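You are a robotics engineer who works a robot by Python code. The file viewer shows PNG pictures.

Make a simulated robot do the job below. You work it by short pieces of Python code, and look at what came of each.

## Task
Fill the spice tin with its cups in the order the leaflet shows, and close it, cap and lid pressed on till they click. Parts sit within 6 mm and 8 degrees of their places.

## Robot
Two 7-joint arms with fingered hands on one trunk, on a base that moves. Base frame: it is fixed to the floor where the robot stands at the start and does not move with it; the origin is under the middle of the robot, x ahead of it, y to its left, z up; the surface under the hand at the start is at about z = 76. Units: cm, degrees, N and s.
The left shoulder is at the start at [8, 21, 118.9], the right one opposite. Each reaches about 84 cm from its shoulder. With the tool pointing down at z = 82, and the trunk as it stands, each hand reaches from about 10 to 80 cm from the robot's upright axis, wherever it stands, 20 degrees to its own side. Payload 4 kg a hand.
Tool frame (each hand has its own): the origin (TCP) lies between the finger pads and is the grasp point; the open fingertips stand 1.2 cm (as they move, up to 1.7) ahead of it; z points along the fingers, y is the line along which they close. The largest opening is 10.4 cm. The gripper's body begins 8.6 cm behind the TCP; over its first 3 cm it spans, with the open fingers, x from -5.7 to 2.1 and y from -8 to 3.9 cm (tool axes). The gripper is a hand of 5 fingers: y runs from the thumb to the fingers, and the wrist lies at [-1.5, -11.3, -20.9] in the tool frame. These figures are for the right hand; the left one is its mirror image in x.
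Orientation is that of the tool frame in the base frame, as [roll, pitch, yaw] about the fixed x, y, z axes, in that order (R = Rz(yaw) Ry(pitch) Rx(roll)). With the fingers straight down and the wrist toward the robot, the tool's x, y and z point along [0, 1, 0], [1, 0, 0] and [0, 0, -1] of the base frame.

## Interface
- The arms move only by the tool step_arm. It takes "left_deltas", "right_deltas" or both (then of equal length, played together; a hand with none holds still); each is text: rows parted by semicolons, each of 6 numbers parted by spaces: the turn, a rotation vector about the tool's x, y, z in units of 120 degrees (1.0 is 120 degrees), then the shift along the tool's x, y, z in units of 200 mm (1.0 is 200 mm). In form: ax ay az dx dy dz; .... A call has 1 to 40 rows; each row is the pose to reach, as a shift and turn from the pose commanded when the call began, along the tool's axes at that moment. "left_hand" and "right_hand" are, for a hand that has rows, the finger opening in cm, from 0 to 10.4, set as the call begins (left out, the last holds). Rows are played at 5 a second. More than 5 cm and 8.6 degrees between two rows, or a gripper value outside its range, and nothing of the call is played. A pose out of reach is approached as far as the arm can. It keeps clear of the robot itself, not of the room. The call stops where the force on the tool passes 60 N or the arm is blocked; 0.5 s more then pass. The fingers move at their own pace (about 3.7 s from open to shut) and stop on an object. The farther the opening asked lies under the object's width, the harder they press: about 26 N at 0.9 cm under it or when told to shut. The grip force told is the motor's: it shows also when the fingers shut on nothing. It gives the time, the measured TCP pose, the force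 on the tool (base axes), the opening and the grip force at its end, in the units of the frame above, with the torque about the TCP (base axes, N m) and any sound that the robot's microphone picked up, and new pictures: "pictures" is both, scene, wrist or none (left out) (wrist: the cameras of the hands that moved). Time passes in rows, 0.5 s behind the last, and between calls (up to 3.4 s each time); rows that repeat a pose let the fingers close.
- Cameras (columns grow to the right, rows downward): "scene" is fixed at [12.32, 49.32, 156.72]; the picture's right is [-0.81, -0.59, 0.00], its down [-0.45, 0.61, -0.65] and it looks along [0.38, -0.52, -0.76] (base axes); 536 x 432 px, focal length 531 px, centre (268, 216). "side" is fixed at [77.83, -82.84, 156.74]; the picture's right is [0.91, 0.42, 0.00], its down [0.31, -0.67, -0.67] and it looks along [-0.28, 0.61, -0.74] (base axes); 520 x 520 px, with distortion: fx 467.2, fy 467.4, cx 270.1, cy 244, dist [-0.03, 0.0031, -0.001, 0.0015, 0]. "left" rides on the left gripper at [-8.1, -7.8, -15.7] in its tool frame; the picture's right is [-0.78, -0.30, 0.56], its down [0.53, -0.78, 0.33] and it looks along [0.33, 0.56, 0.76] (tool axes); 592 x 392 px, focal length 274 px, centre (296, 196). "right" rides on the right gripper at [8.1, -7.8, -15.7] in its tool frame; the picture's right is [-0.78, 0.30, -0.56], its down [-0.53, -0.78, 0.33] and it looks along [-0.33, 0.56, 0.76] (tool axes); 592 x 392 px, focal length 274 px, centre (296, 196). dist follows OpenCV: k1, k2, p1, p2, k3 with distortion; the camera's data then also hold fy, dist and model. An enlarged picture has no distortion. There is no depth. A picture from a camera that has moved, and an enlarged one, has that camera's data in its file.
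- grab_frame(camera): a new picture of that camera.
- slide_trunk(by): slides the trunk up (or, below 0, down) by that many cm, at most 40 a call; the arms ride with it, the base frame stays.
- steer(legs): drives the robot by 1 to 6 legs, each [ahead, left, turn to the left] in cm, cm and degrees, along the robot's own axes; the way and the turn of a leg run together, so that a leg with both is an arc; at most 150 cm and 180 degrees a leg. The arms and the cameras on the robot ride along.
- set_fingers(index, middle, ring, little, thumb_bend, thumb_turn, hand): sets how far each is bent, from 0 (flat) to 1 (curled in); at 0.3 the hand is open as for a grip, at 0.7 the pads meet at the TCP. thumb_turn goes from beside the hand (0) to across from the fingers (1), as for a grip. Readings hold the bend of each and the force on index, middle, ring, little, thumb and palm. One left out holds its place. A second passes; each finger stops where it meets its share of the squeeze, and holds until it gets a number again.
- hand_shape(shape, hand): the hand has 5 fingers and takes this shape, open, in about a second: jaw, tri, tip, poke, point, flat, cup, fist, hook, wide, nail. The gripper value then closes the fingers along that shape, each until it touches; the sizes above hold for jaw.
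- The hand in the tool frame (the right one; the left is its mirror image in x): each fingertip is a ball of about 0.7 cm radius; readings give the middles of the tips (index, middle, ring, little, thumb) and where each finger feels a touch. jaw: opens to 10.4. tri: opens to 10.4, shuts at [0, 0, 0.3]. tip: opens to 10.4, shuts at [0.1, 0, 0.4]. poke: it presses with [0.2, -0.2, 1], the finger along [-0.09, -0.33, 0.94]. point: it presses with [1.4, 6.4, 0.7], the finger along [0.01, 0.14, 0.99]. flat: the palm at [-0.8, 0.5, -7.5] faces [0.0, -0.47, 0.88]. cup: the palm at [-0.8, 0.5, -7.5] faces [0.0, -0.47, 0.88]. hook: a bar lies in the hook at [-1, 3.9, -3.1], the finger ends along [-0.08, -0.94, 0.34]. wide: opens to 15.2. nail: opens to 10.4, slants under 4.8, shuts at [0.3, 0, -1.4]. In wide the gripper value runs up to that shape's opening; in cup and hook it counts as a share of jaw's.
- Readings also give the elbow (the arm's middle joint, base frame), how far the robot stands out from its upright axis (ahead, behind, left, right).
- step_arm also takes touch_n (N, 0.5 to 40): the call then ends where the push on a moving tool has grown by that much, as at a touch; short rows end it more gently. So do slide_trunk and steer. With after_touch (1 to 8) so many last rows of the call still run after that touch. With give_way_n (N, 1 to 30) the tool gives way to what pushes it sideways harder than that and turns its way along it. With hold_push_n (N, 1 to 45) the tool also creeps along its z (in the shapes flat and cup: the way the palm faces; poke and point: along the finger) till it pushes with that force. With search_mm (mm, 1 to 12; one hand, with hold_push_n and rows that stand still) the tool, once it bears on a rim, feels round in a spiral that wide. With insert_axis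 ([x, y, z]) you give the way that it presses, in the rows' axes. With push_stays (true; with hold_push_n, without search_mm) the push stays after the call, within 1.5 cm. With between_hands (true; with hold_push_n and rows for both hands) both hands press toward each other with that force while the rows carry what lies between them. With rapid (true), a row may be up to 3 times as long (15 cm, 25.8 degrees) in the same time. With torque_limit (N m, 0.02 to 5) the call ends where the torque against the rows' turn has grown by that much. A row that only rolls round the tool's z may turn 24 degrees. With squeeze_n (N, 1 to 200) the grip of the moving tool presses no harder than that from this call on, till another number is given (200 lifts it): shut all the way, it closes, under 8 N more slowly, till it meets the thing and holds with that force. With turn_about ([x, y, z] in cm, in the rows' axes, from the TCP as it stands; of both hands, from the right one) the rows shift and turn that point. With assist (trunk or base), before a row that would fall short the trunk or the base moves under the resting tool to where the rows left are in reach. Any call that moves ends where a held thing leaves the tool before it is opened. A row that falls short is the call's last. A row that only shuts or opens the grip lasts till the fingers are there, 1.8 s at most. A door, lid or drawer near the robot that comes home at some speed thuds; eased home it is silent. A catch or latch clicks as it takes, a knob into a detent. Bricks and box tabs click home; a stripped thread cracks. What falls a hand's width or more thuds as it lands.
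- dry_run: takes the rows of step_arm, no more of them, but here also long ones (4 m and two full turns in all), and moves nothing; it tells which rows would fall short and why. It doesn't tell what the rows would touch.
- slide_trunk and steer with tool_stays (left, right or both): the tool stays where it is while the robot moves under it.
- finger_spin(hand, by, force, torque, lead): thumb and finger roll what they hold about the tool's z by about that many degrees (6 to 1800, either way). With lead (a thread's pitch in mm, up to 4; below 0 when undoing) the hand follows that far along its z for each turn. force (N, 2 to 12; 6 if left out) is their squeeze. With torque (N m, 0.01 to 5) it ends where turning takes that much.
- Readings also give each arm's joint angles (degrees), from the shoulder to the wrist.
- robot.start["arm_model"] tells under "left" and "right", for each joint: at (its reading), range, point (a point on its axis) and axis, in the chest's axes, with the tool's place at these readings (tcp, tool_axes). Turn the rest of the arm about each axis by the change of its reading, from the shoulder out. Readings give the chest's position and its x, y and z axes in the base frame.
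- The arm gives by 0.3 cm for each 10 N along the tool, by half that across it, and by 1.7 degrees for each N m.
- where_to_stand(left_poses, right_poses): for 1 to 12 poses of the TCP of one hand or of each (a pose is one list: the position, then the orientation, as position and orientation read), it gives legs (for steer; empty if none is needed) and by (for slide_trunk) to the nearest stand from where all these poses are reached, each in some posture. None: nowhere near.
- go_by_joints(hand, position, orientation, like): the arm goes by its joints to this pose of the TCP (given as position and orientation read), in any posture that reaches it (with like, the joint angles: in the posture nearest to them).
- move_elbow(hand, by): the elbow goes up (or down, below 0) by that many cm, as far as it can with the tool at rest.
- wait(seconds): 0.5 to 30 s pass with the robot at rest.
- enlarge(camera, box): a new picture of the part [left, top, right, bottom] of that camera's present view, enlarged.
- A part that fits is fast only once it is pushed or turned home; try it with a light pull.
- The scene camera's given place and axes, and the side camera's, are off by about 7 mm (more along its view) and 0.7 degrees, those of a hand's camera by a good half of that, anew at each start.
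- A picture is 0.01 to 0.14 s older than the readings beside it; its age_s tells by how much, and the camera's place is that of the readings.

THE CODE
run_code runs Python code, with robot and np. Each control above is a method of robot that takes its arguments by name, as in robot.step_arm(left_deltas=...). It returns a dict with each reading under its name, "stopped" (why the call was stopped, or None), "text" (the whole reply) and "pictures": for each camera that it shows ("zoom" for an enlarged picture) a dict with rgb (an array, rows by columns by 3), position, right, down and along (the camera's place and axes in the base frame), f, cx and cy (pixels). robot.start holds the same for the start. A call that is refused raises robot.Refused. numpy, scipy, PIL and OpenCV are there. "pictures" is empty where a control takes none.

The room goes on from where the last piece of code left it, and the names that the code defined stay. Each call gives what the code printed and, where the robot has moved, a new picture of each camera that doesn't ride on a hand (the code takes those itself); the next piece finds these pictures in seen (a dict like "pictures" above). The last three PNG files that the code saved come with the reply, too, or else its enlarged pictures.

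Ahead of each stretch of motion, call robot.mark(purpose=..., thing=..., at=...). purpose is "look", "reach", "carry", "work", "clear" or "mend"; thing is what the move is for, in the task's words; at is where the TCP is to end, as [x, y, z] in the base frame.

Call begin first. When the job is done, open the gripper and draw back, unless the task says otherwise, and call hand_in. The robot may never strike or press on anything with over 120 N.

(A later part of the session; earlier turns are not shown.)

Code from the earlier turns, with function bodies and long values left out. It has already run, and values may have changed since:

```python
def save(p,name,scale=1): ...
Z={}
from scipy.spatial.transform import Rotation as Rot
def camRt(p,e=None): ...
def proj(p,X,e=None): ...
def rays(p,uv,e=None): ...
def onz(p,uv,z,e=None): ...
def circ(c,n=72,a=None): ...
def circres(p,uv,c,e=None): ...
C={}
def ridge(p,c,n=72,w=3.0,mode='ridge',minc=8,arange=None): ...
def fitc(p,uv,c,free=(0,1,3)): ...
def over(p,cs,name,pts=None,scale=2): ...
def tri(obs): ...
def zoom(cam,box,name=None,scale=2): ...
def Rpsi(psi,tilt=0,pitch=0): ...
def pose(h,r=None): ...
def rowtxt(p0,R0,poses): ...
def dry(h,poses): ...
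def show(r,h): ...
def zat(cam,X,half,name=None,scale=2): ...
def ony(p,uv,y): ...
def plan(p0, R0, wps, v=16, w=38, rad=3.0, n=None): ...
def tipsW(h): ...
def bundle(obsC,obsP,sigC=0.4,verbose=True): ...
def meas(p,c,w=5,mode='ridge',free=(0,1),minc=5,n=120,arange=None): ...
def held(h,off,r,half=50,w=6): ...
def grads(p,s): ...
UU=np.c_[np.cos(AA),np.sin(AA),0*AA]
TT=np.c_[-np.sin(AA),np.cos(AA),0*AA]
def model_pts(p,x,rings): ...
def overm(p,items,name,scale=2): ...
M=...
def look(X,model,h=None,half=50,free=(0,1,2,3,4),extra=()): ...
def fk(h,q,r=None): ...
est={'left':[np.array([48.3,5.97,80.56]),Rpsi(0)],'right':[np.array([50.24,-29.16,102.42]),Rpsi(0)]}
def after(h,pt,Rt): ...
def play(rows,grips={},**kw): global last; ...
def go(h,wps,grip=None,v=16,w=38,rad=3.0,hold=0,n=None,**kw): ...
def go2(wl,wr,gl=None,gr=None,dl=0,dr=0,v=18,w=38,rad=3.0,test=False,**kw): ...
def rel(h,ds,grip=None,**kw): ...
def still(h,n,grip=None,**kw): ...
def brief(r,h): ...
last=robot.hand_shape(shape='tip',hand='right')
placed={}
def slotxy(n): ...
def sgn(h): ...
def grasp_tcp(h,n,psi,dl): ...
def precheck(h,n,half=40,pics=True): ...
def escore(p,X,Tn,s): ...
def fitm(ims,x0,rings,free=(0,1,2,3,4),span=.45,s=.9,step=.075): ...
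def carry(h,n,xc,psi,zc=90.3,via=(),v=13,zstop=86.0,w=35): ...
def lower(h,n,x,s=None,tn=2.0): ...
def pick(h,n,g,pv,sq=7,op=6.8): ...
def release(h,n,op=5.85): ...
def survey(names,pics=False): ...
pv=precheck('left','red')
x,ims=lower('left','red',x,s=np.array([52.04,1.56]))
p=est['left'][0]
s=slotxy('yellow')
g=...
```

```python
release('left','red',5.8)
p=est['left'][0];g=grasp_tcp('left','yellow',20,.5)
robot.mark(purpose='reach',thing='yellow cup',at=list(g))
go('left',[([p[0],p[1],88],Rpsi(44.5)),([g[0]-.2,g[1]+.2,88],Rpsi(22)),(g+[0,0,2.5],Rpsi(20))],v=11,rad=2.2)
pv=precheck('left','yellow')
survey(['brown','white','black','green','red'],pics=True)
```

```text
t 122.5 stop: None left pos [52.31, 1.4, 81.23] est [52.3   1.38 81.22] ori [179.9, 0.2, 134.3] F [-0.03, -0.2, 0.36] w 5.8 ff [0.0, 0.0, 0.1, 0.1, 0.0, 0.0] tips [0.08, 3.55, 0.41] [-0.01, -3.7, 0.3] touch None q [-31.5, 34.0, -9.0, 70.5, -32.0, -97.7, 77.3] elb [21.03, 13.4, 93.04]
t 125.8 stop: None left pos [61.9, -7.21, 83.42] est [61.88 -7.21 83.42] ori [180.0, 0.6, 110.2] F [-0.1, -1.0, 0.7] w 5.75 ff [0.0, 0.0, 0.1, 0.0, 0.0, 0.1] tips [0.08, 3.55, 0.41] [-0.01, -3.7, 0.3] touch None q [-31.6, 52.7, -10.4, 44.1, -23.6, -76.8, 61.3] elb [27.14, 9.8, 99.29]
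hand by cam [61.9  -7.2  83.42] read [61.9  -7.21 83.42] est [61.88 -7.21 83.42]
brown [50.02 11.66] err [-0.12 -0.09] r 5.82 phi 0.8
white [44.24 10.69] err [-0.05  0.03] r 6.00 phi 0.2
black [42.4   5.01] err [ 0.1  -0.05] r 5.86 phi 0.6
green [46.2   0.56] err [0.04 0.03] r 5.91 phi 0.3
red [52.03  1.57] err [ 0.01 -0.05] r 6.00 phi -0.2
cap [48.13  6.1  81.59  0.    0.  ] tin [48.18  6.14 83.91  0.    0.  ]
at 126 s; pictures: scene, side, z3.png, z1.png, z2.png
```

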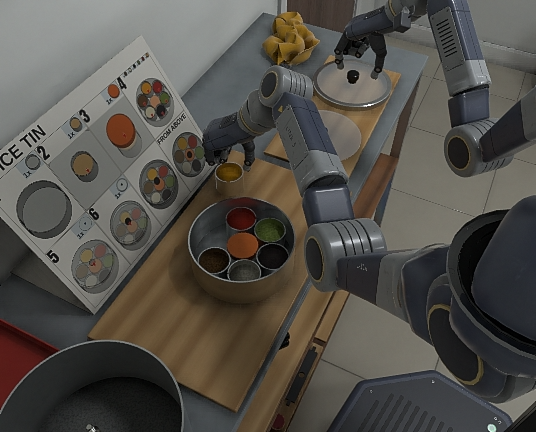

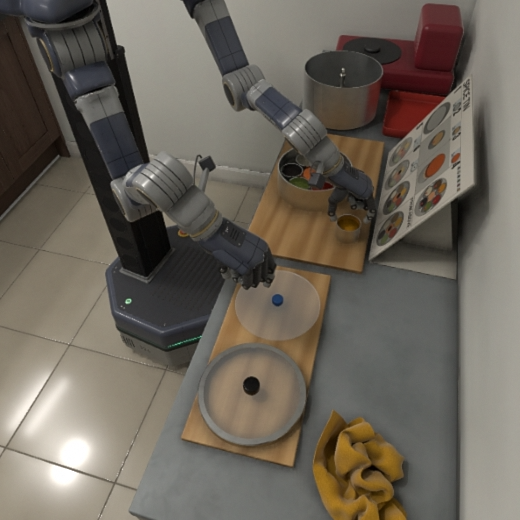

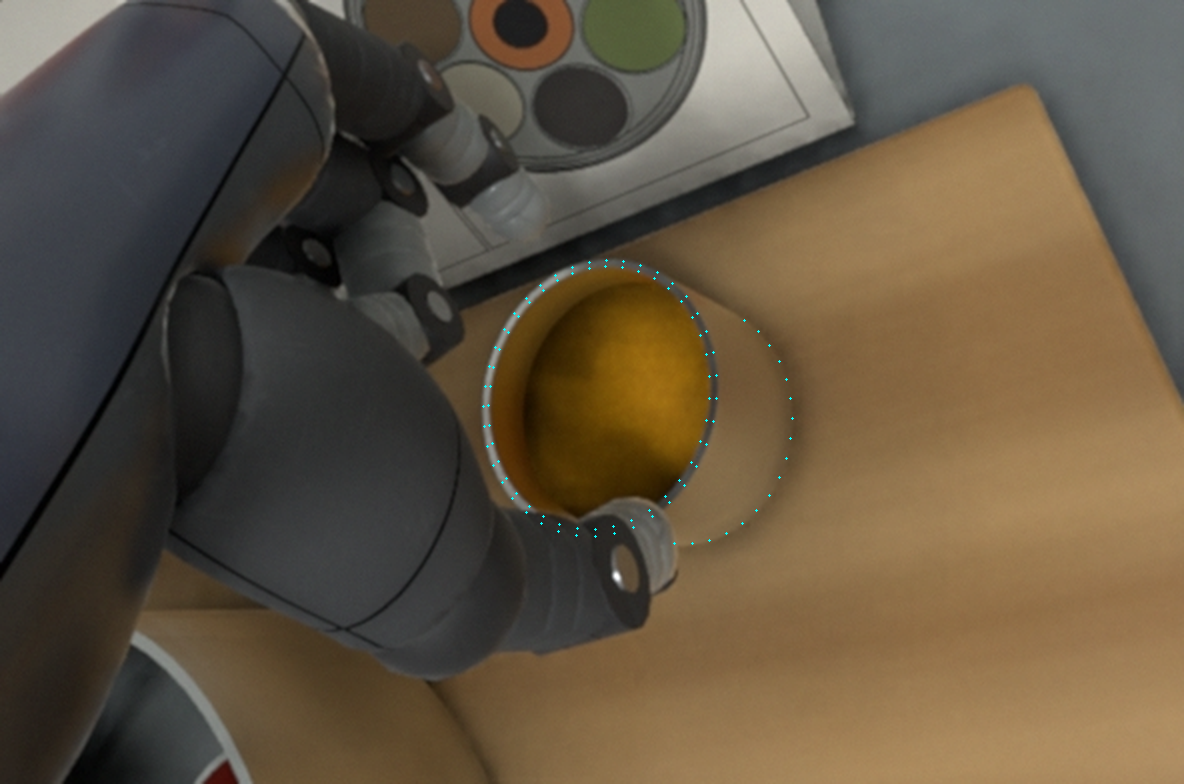

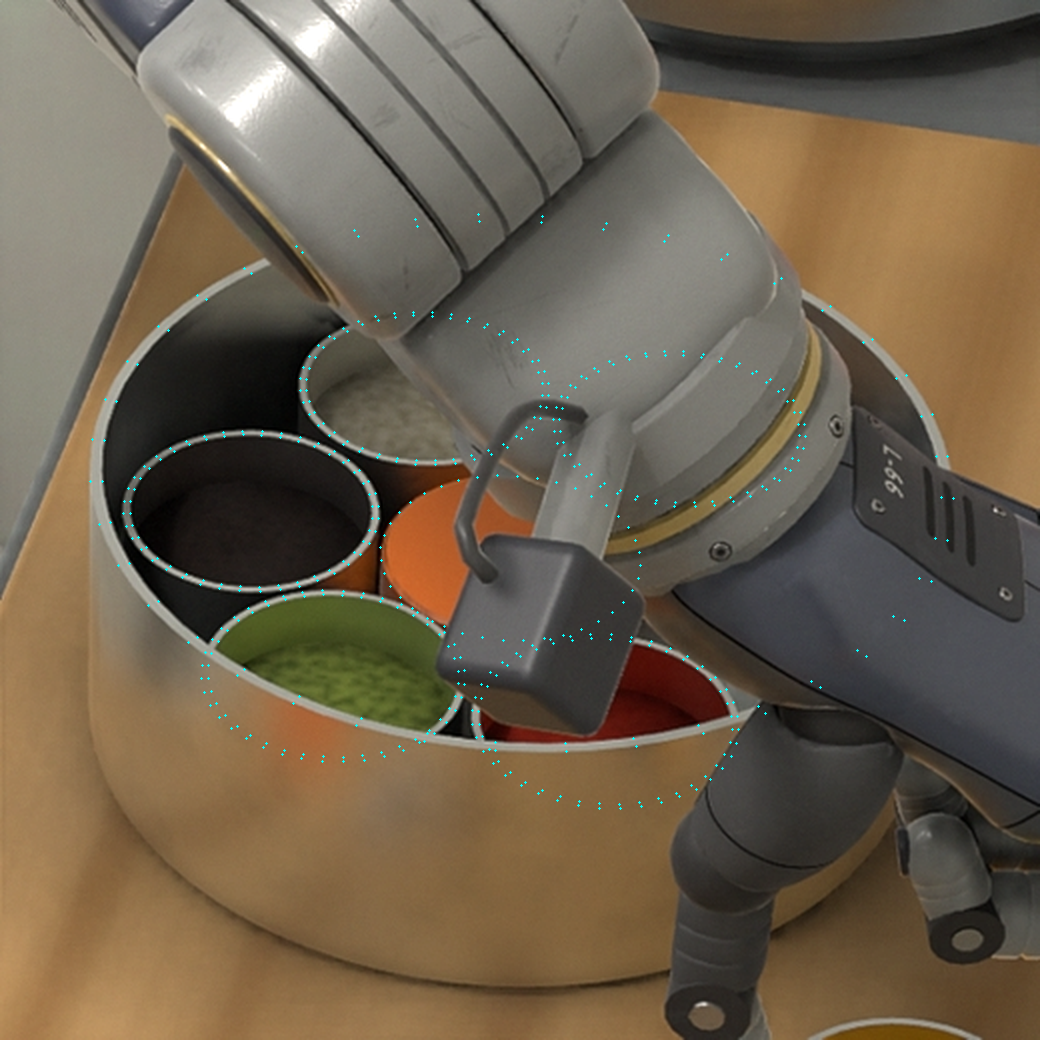

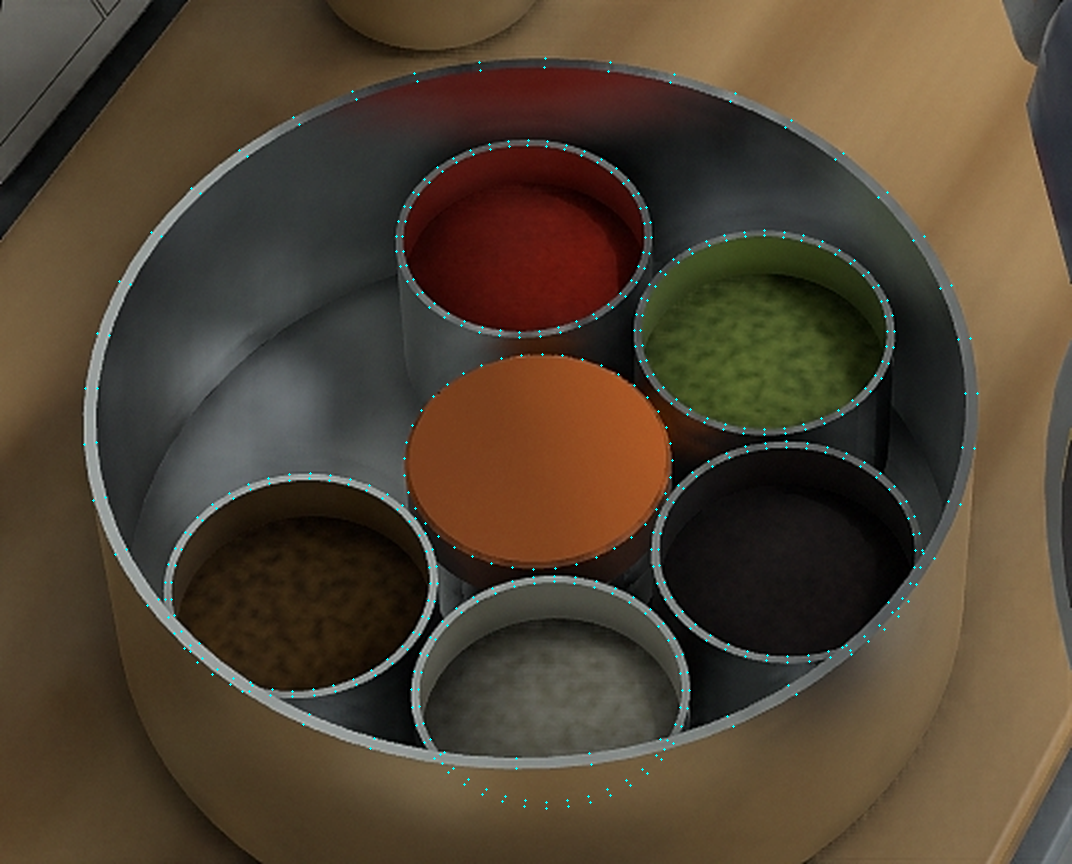

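```python
x,ims=pick('left','yellow',g,pv+Rpsi(20)@[.09,0,0])
assert min(last['left_finger forces'][0],last['left_finger forces'][4])>4 and np.linalg.norm(x[:2]-C['yellow'][:2])<.4
x,ims=carry('left','yellow',x,101.5,v=13,zstop=86.3)
```

```text
t 127.5 stop: None left pos [61.92, -7.18, 80.86] est [61.89 -7.2  80.9 ] ori [180.0, 0.6, 110.2] F [0.6, -0.3, 0.0] w 6.71 ff [0.0, 0.1, 0.1, 0.1, 0.1, 0.0] tips [-0.11, 4.11, 0.32] [-0.03, -4.24, 0.32] touch None q [-31.9, 51.8, -10.6, 40.6, -24.1, -73.1, 63.6] elb [27.17, 9.91, 99.13]
t 129.2 stop: None left pos [61.97, -7.19, 80.86] est [61.92 -7.2  80.88] ori [180.0, 0.6, 110.2] F [-0.18, -0.15, -0.2] w 4.94 ff [6.0, 0.1, 0.0, 0.0, 6.0, 0.0] tips [0.0, 3.06, 0.37] [-0.06, -3.35, 0.31] touch [[0.11, 2.67, 0.39], None, None, None, [0.17, -2.92, 0.37]] q [-31.9, 51.9, -10.6, 40.5, -24.1, -73.0, 63.6] elb [27.17, 9.91, 99.13]
cup fixed cams [61.59 -6.67 81.32  0.    0.  ]
   hand cam [61.41 -6.6  81.32  0.    0.  ] tool [ 0.61 -0.18 -0.47] [ 0.75 -0.32 -0.47]
t 133.6 stop: None left pos [54.39, 7.47, 85.72] est [54.49  7.47 85.8 ] ori [-179.5, 0.0, -168.6] F [-0.2, 1.2, -1.1] w 4.95 ff [6.0, 0.0, 0.0, 0.1, 6.1, 0.0] tips [0.0, 3.06, 0.37] [-0.06, -3.35, 0.31] touch [[0.08, 2.73, 0.4], None, None, None, [0.06, -2.93, 0.32]] q [-38.9, 58.5, 31.2, 42.8, -60.4, -112.4, 110.8] elb [26.63, 4.89, 101.69]
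cup fixed cams [53.81  7.12 86.24 -0.25 -1.78]
   hand cam [53.68  6.93 86.24 -0.25 -1.78] tool [ 0.64 -0.23 -0.52] [ 0.81 -0.39 -0.52]
slot [54.    7.22] off [ 0.6  -0.13 -0.44]
at 134 s; pictures: scene, side, z1.png, z2.png, z3.png
```

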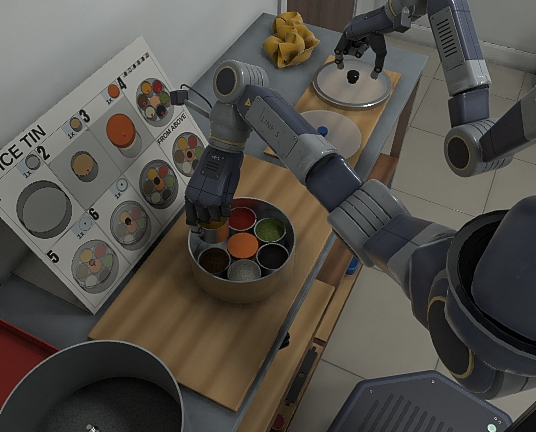

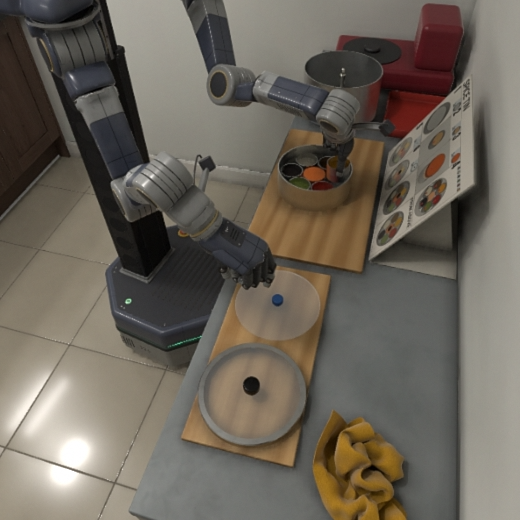

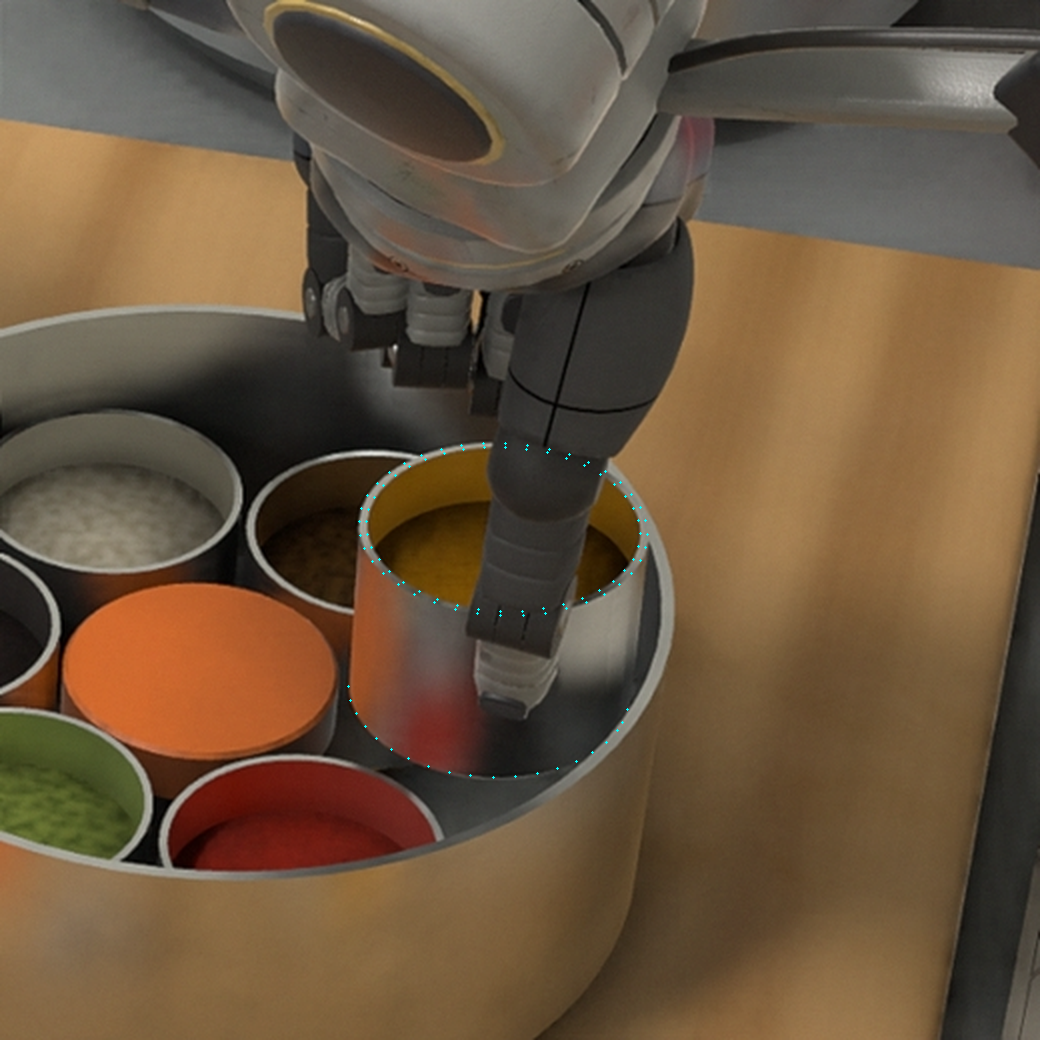

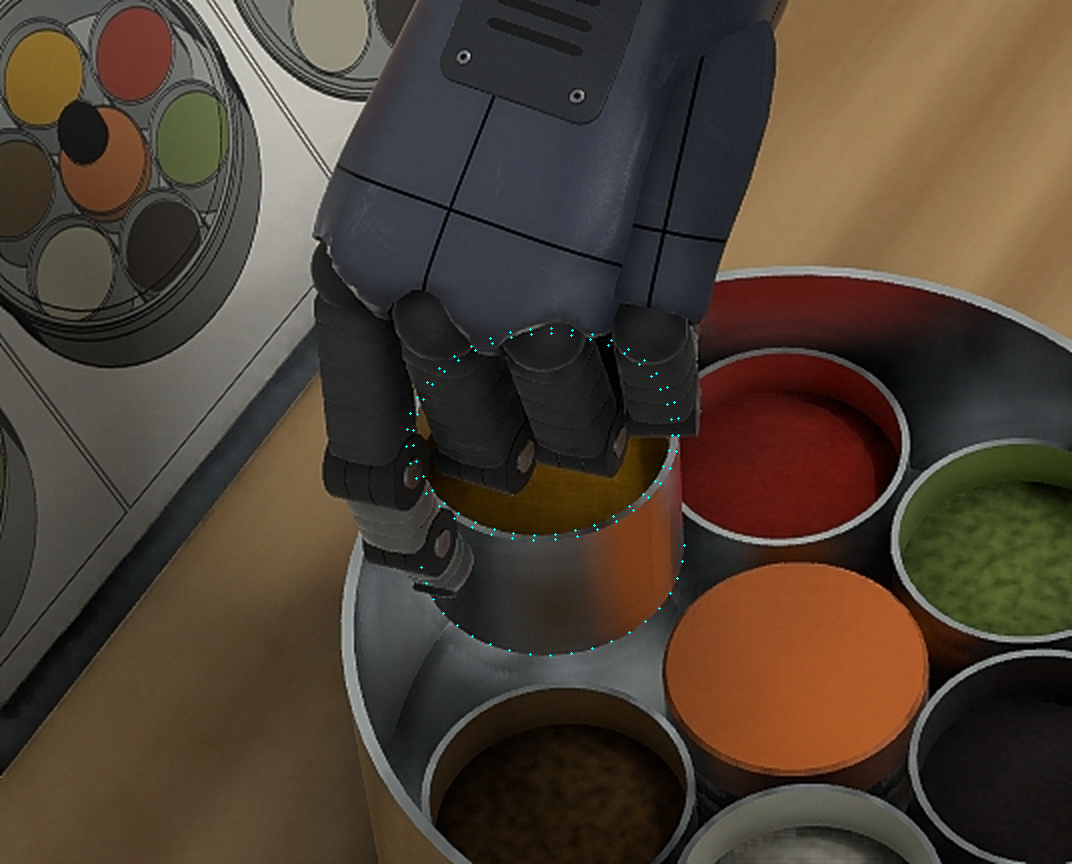

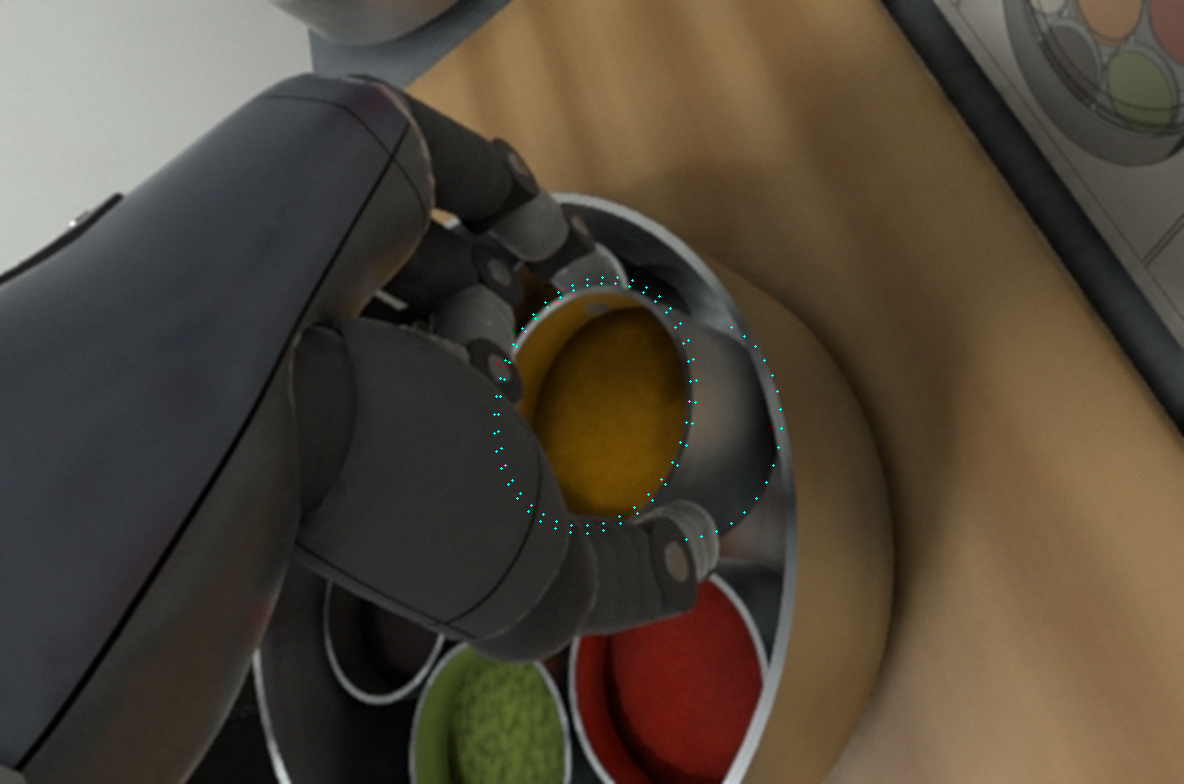

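```python
x,ims=lower('left','yellow',x,s=np.array([53.98,7.23]))
placed['yellow']=x
```

```text
corr [0.08 0.12] 4.523151203428199
t 137.3 stop: stopped in row 15 (left hand): the force on the tool changed by as much as was asked; the commanded pose now lies on the row's line, as far along as the tool got left pos [54.65, 7.6, 81.15] est [54.65  7.6  81.15] ori [-179.6, 0.0, -168.6] F [0.3, 0.1, 0.1] w 4.92 ff [6.1, 0.1, 0.1, 0.1, 6.4, 0.0] tips [0.0, 3.06, 0.37] [-0.06, -3.35, 0.31] touch [[0.05, 2.7, 0.36], None, None, None, [0.12, -2.88, 0.27]] q [-37.7, 56.4, 31.9, 37.2, -58.5, -106.9, 115.6] elb [26.61, 5.56, 101.25]
cup fixed cams [53.91  7.31 81.73 -0.25 -0.27]
   hand cam [53.53  7.14 81.73 -0.25 -0.27] tool [ 0.78 -0.15 -0.58] [ 1.19 -0.24 -0.58]
at 137 s; pictures: scene, side, z1.png, z2.png, z3.png
```

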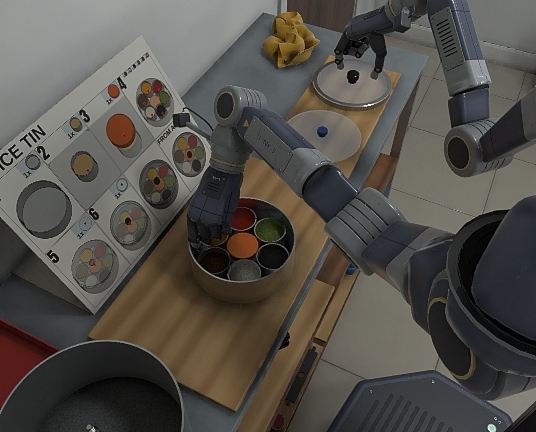

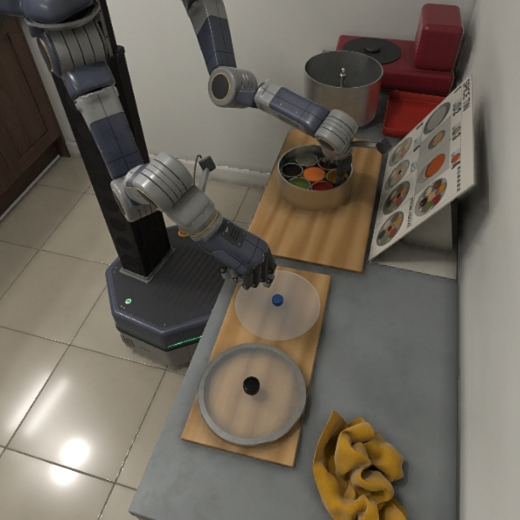

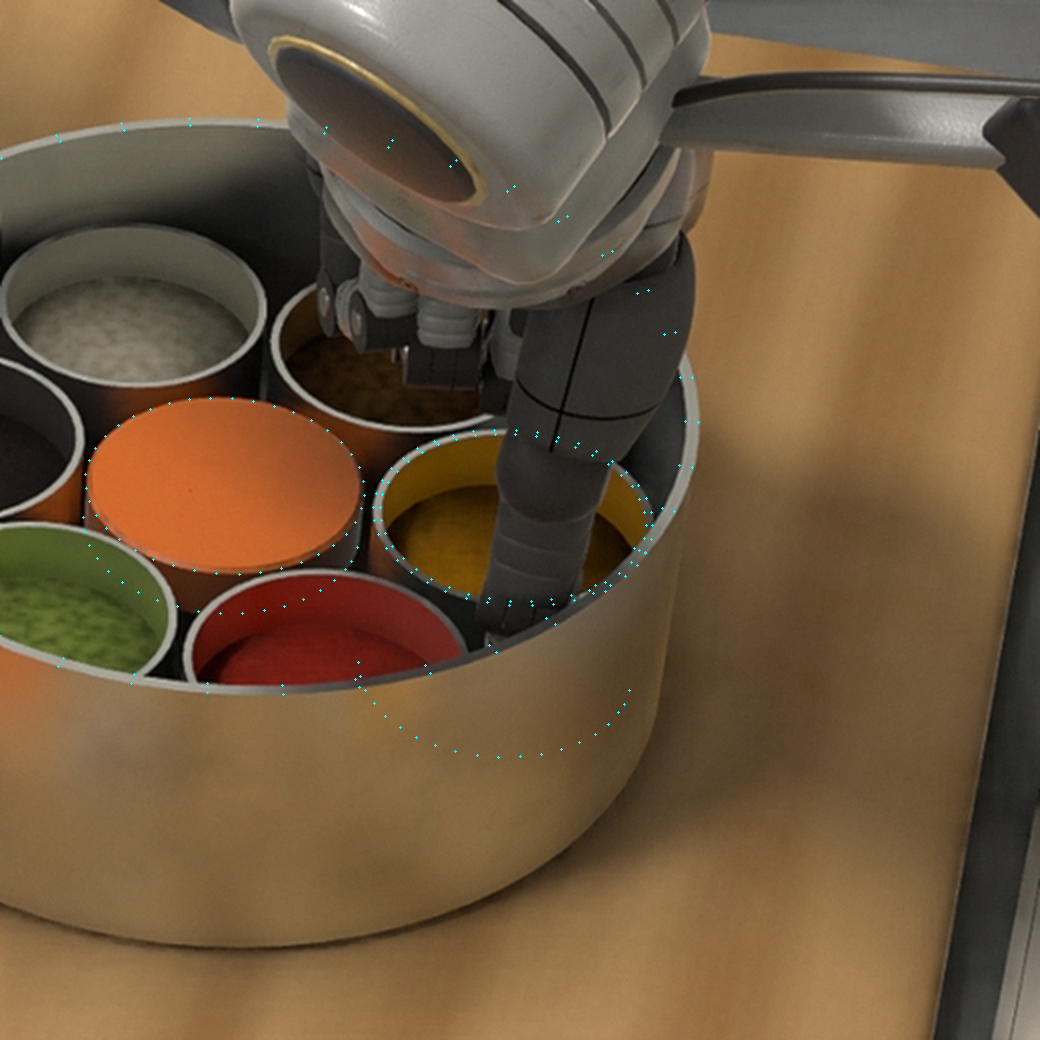

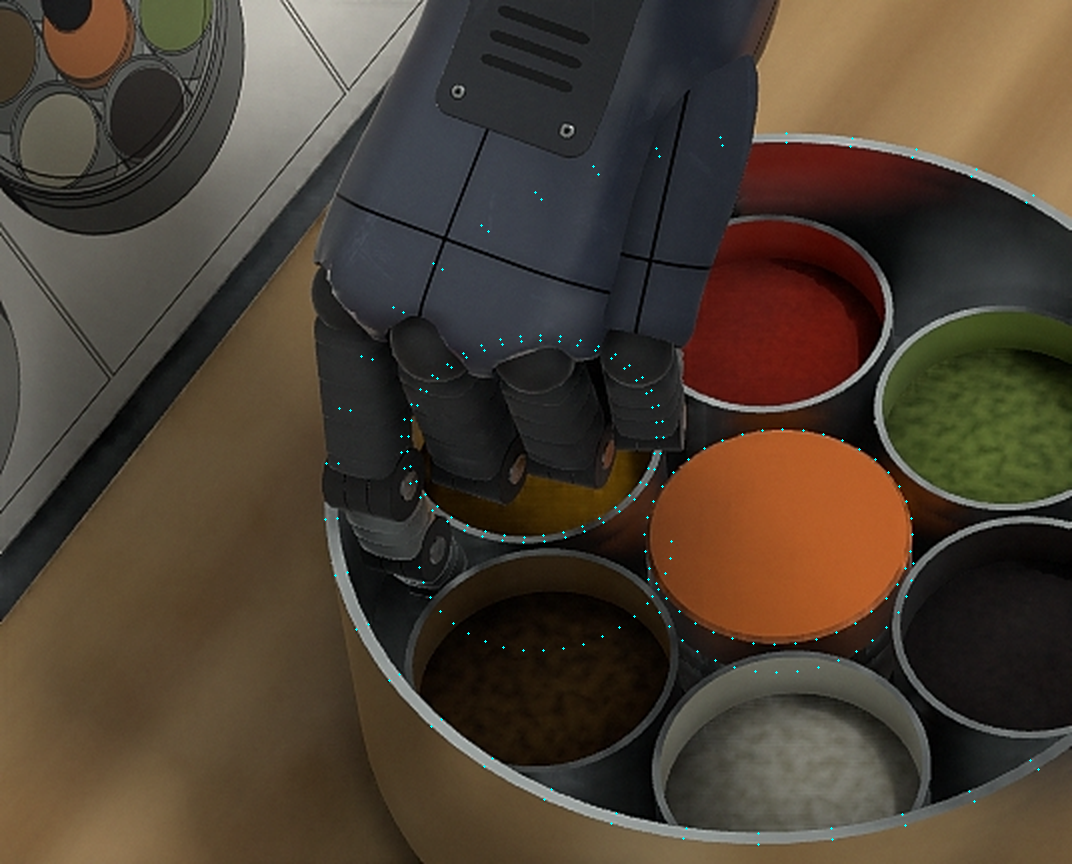

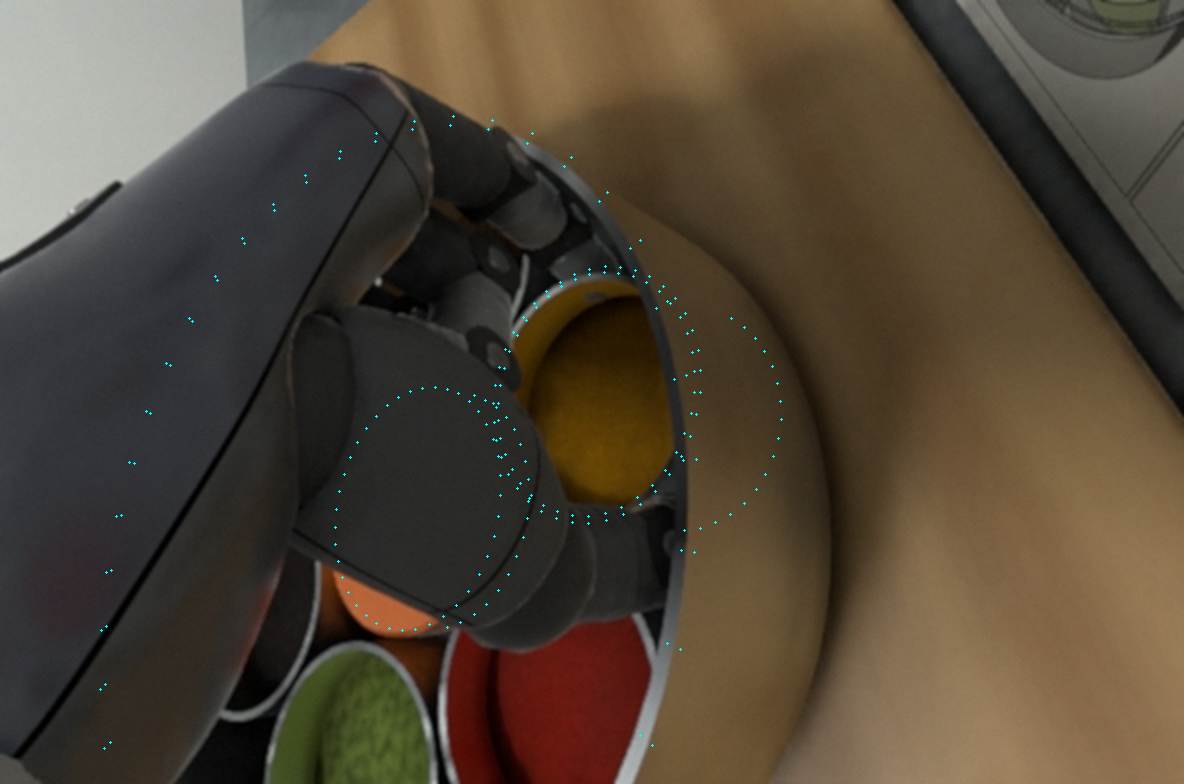

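```python
kb=[zat('side',C['bknob'][:3],22,'z1.png'),zat('scene',C['bknob'][:3],20,'z2.png')]
release('left','yellow',5.75)
p=est['left'][0];c=C['bknob']
gk=np.array([c[0],c[1],78.7])+Rpsi(10)@[0,.18,0]
robot.mark(purpose='reach',thing='inner lid',at=list(gk))
wl=[([p[0],p[1],88.5],Rpsi(101.5)),([51,20,93],Rpsi(45)),([49,28,99],Rpsi(10))]
wr=[([gk[0]-.3,gk[1]-.7,85],Rpsi(10)),(gk+[0,0,2.2],Rpsi(10))]
go2(wl,wr,gr=3.8,dr=7,rad=2.2,v=11)
survey(['brown','white','black','green','red','yellow'])
im=zat('right',c[:3],110);M['bknob']=[(1.17,0,'all')];overm(im,[(c[:3],M['bknob']),(C['inner'][:3],[(8.83,0,'all')])],'z3.png')
```

```text
t 138.8 stop: None left pos [54.45, 7.55, 81.11] est [54.57  7.58 81.13] ori [-179.5, 0.0, -168.6] F [0.15, -0.09, 0.26] w 5.73 ff [0.0, 0.0, 0.1, 0.0, 0.0, 0.1] tips [0.03, 3.52, 0.36] [-0.03, -3.75, 0.28] touch None q [-37.8, 56.4, 31.9, 37.1, -58.5, -106.8, 115.8] elb [26.61, 5.56, 101.25]
t 143.0 stop: None left pos [49.01, 28.03, 98.9] est [49.   28.01 98.96] ori [179.8, 0.4, 100.1] F [-0.6, -0.8, 0.8] w 5.73 ff [0.1, 0.0, 0.0, 0.0, 0.0, 0.0] tips [-0.02, 3.67, 0.45] [-0.03, -3.75, 0.28] touch None q [-21.4, 44.5, 42.8, 112.6, -21.8, -106.9, -25.9] elb [25.96, 12.63, 96.4]
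t 143.0 stop: None right pos [54.86, -31.05, 80.84] est [ 54.94 -31.16  80.88] ori [179.9, -0.3, 100.4] F [0.1, 0.2, 0.4] w 3.9 ff [0.0, 0.1, 0.1, 0.0, 0.1, 0.1] tips [-0.06, 2.59, 0.41] [-0.03, -2.89, 0.38] touch None q [20.2, 23.8, 0.9, 84.3, 18.7, -76.1, -30.7] elb [17.63, -24.4, 90.83]
brown [50.03 11.66] err [-0.11 -0.09] r 5.83 phi 0.7
white [44.24 10.69] err [-0.05  0.03] r 6.00 phi 0.2
black [42.4  5. ] err [ 0.1  -0.06] r 5.86 phi 0.7
green [46.21  0.53] err [0.04 0.  ] r 5.93 phi 0.4
red [52.05  1.57] err [ 0.03 -0.05] r 6.01 phi -0.1
yellow [53.91  7.3 ] err [-0.09  0.08] r 5.87 phi 0.9
cap [48.11  6.15 81.59  0.    0.  ] tin [48.16  6.14 83.91  0.    0.  ]
at 143 s; pictures: scene, side, z1.png, z2.png, z3.png
```

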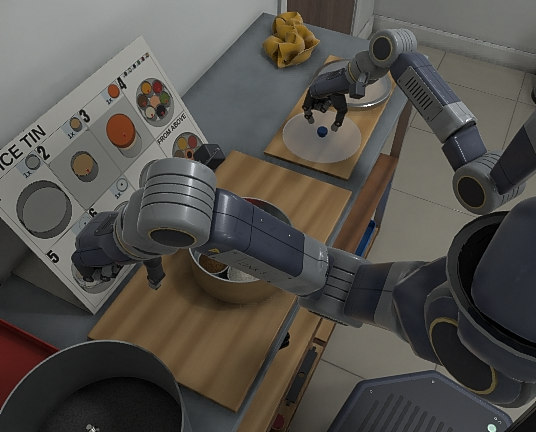

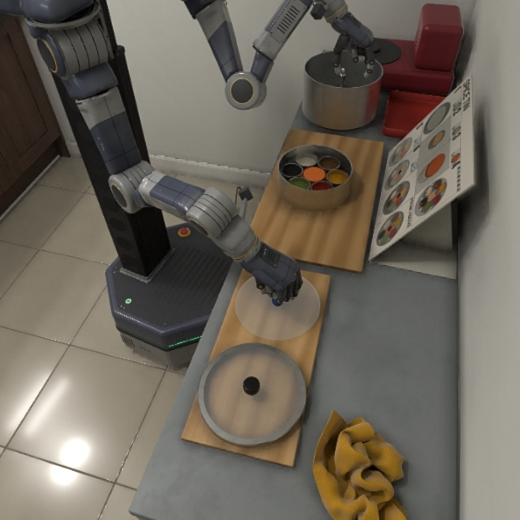

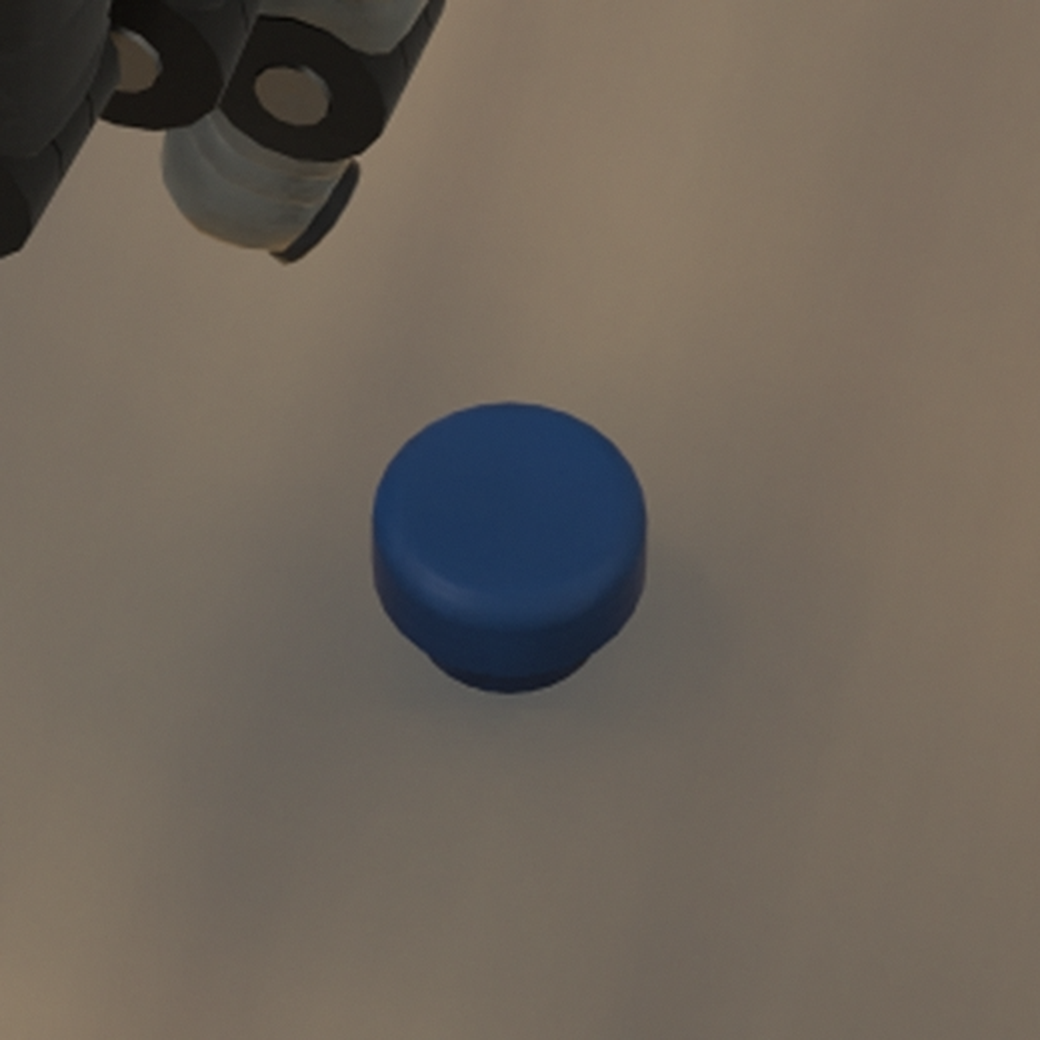

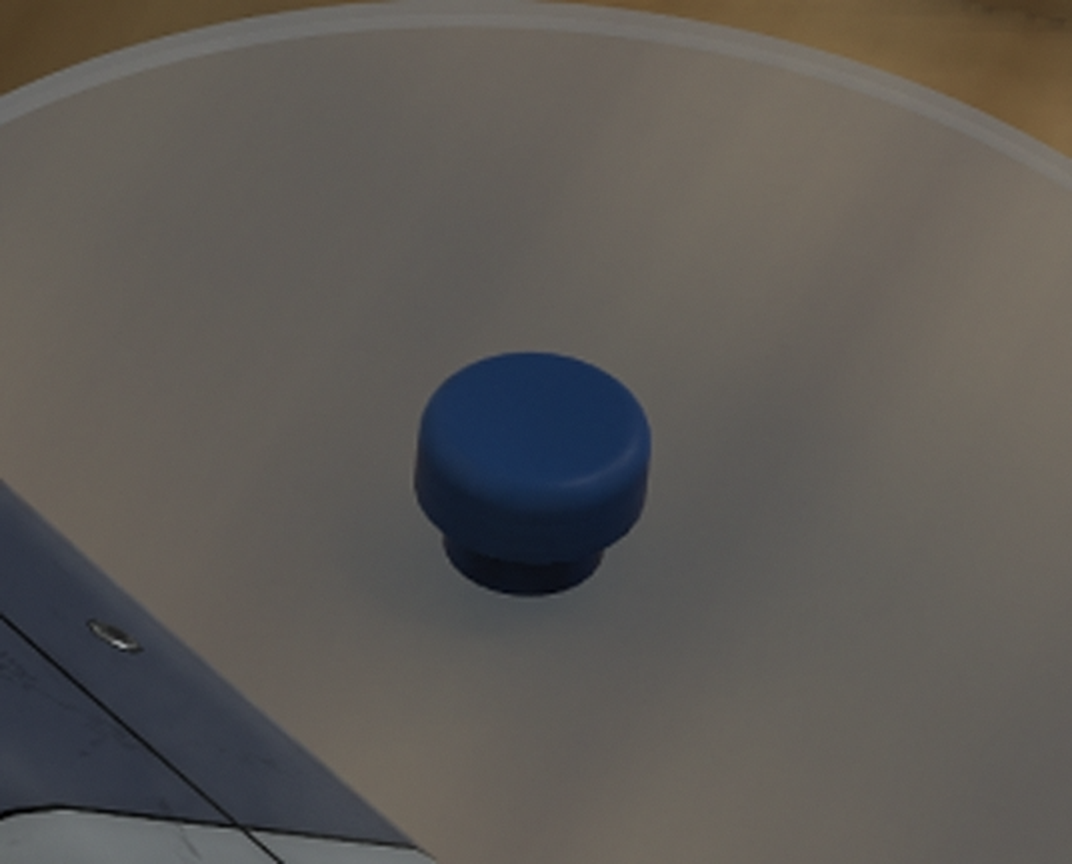

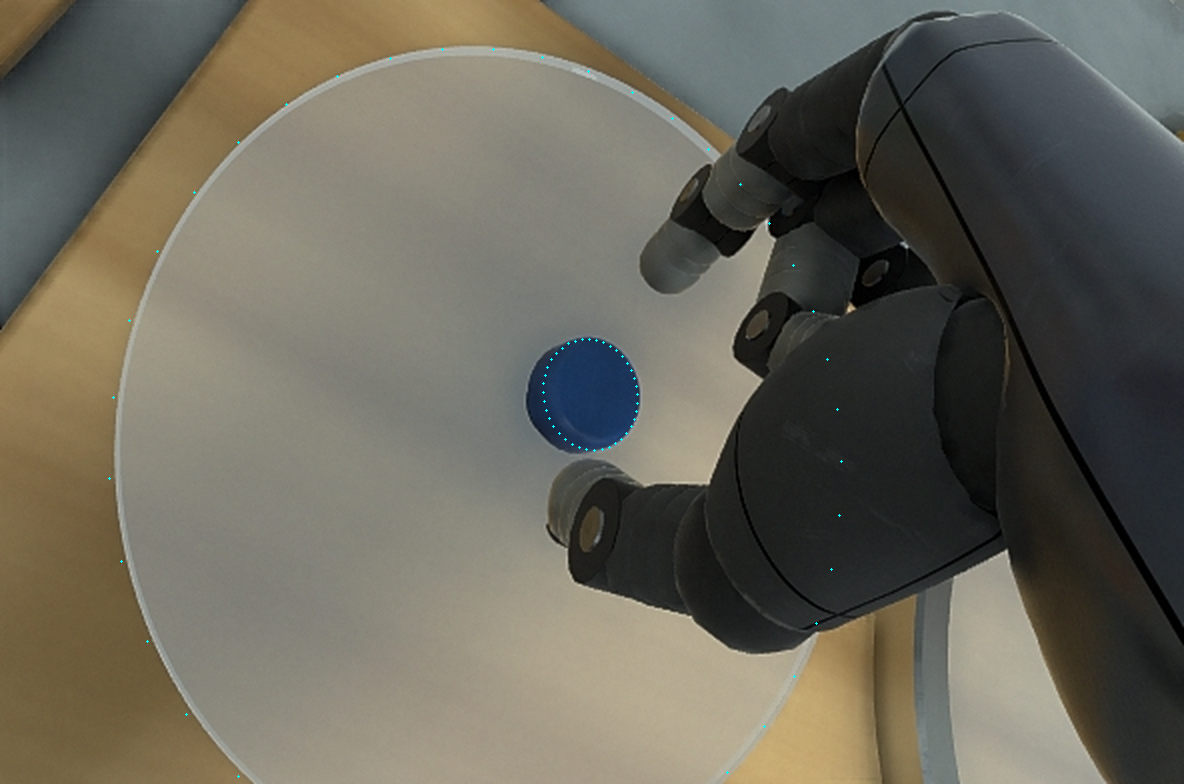

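```python
def model_pts(p,x,rings):
    Rm=Rot.from_rotvec(np.radians([x[3],x[4],0])).as_matrix();U=UU@Rm.T;Tn=TT@Rm.T;Xs=[];Ts=[]
    for r,dz,vis in rings:
        X=x[:3]+Rm[:,2]*dz+r*U
        near=((np.array(p['position'])-X)*U).sum(1)>0
        m=np.ones(len(X),bool) if vis=='all' else (near if vis=='near' else ~near)
        Xs.append(X[m]);Ts.append(Tn[m])
    return np.vstack(Xs),np.vstack(Ts)
c=C['bknob']
a=fitm(kb,c[:3],[(1.2,0,'far')],(0,1,2),span=.2,step=.04);b=fitm(kb,c[:3]-[0,0,.7],[(1.2,0,'near')],(0,1,2),span=.2,step=.04);d=fitm(kb,c[:3]-[0,0,1.4],[(.84,0,'near')],(0,1,2),span=.2,step=.04)
print(a,b,d)
for r in (8.75,8.8):
    rg=[(r,0,'all'),(r,-.3,'all')];e=fitm([Z['side_c'],Z['scene_c']],C['inner'][:3]+[0,0,.15],rg,(0,1,2),span=.15);print(r,e,sum(escore(p,*model_pts(p,e,rg),.9) for p in [Z['side_c'],Z['scene_c']]))
xk=np.r_[(a[:2]+b[:2])/2,a[2]]
M['bknob']=[(1.2,0,'far'),(1.2,b[2]-a[2],'near')]
xh=fitm([im],xk,M['bknob'],(0,1),span=.3,step=.05);p,R=pose('right');pv=p+xk-xh[:3];print(pv,p,est['right'][0])
assert np.linalg.norm(pv-p)<.3 and np.linalg.norm(xk-c[:3])<.3
est['right'][0][:2]=.7*pv[:2]+.3*est['right'][0][:2]
gk=np.r_[xk[:2],78.72]+Rpsi(10)@[0,.18,0];d=gk-est['right'][0]
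rel('right',[d*[.4,.4,.12],d*[.8,.8,.4],d*[1,1,.72],d*[1,1,.93],d],touch_n=3)
still('right',2,grip=0,squeeze_n=8)
ims=[zat('side',xk,30),zat('scene',xk,30),zat('right',xk,70)]
xh=fitm(ims[2:],xk,M['bknob'],(0,1),span=.3,step=.05);p,R=pose('right');print(R.T@(xh[:3]-p))
for i,im in enumerate(ims): overm(im,[(xk,M['bknob'])],'z%d.png'%(i+1))
```

```text
[ 54.77 -31.24  78.71   0.     0.  ] [ 54.76 -31.23  78.     0.     0.  ] [ 54.76 -31.22  77.22   0.     0.  ]
8.75 [ 54.74 -31.13  77.29   0.     0.  ] 203.49749617503318
8.8 [ 54.73 -31.17  77.25   0.     0.  ] 232.435984302774
[ 54.76 -31.    80.84] [ 54.86 -31.05  80.84] [ 54.94 -31.16  80.88]
t 144.7 stop: None right pos [54.98, -31.17, 78.55] est [ 54.96 -31.19  78.65] ori [179.9, -0.4, 100.4] F [0.9, 0.4, -0.6] w 3.9 ff [0.0, 0.1, 0.0, 0.0, 0.0, 0.0] tips [-0.06, 2.59, 0.41] [-0.03, -2.89, 0.38] touch None q [20.3, 22.8, 1.0, 81.2, 19.1, -72.3, -32.2] elb [17.19, -24.18, 90.49]
t 146.6 stop: None right pos [54.98, -31.17, 78.57] est [ 54.97 -31.18  78.62] ori [179.9, -0.3, 100.4] F [-0.12, 0.0, 0.11] w 1.88 ff [6.9, 0.0, 0.0, 0.1, 7.0, 0.0] tips [0.04, 1.48, 0.43] [-0.07, -1.87, 0.27] touch [[0.06, 1.08, 0.44], None, None, None, [0.06, -1.35, 0.32]] q [20.3, 22.8, 1.0, 81.3, 19.2, -72.3, -32.2] elb [17.19, -24.18, 90.49]
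[ 0.   -0.1  -0.14]
at 147 s; pictures: scene, side, z1.png, z2.png, z3.png
```

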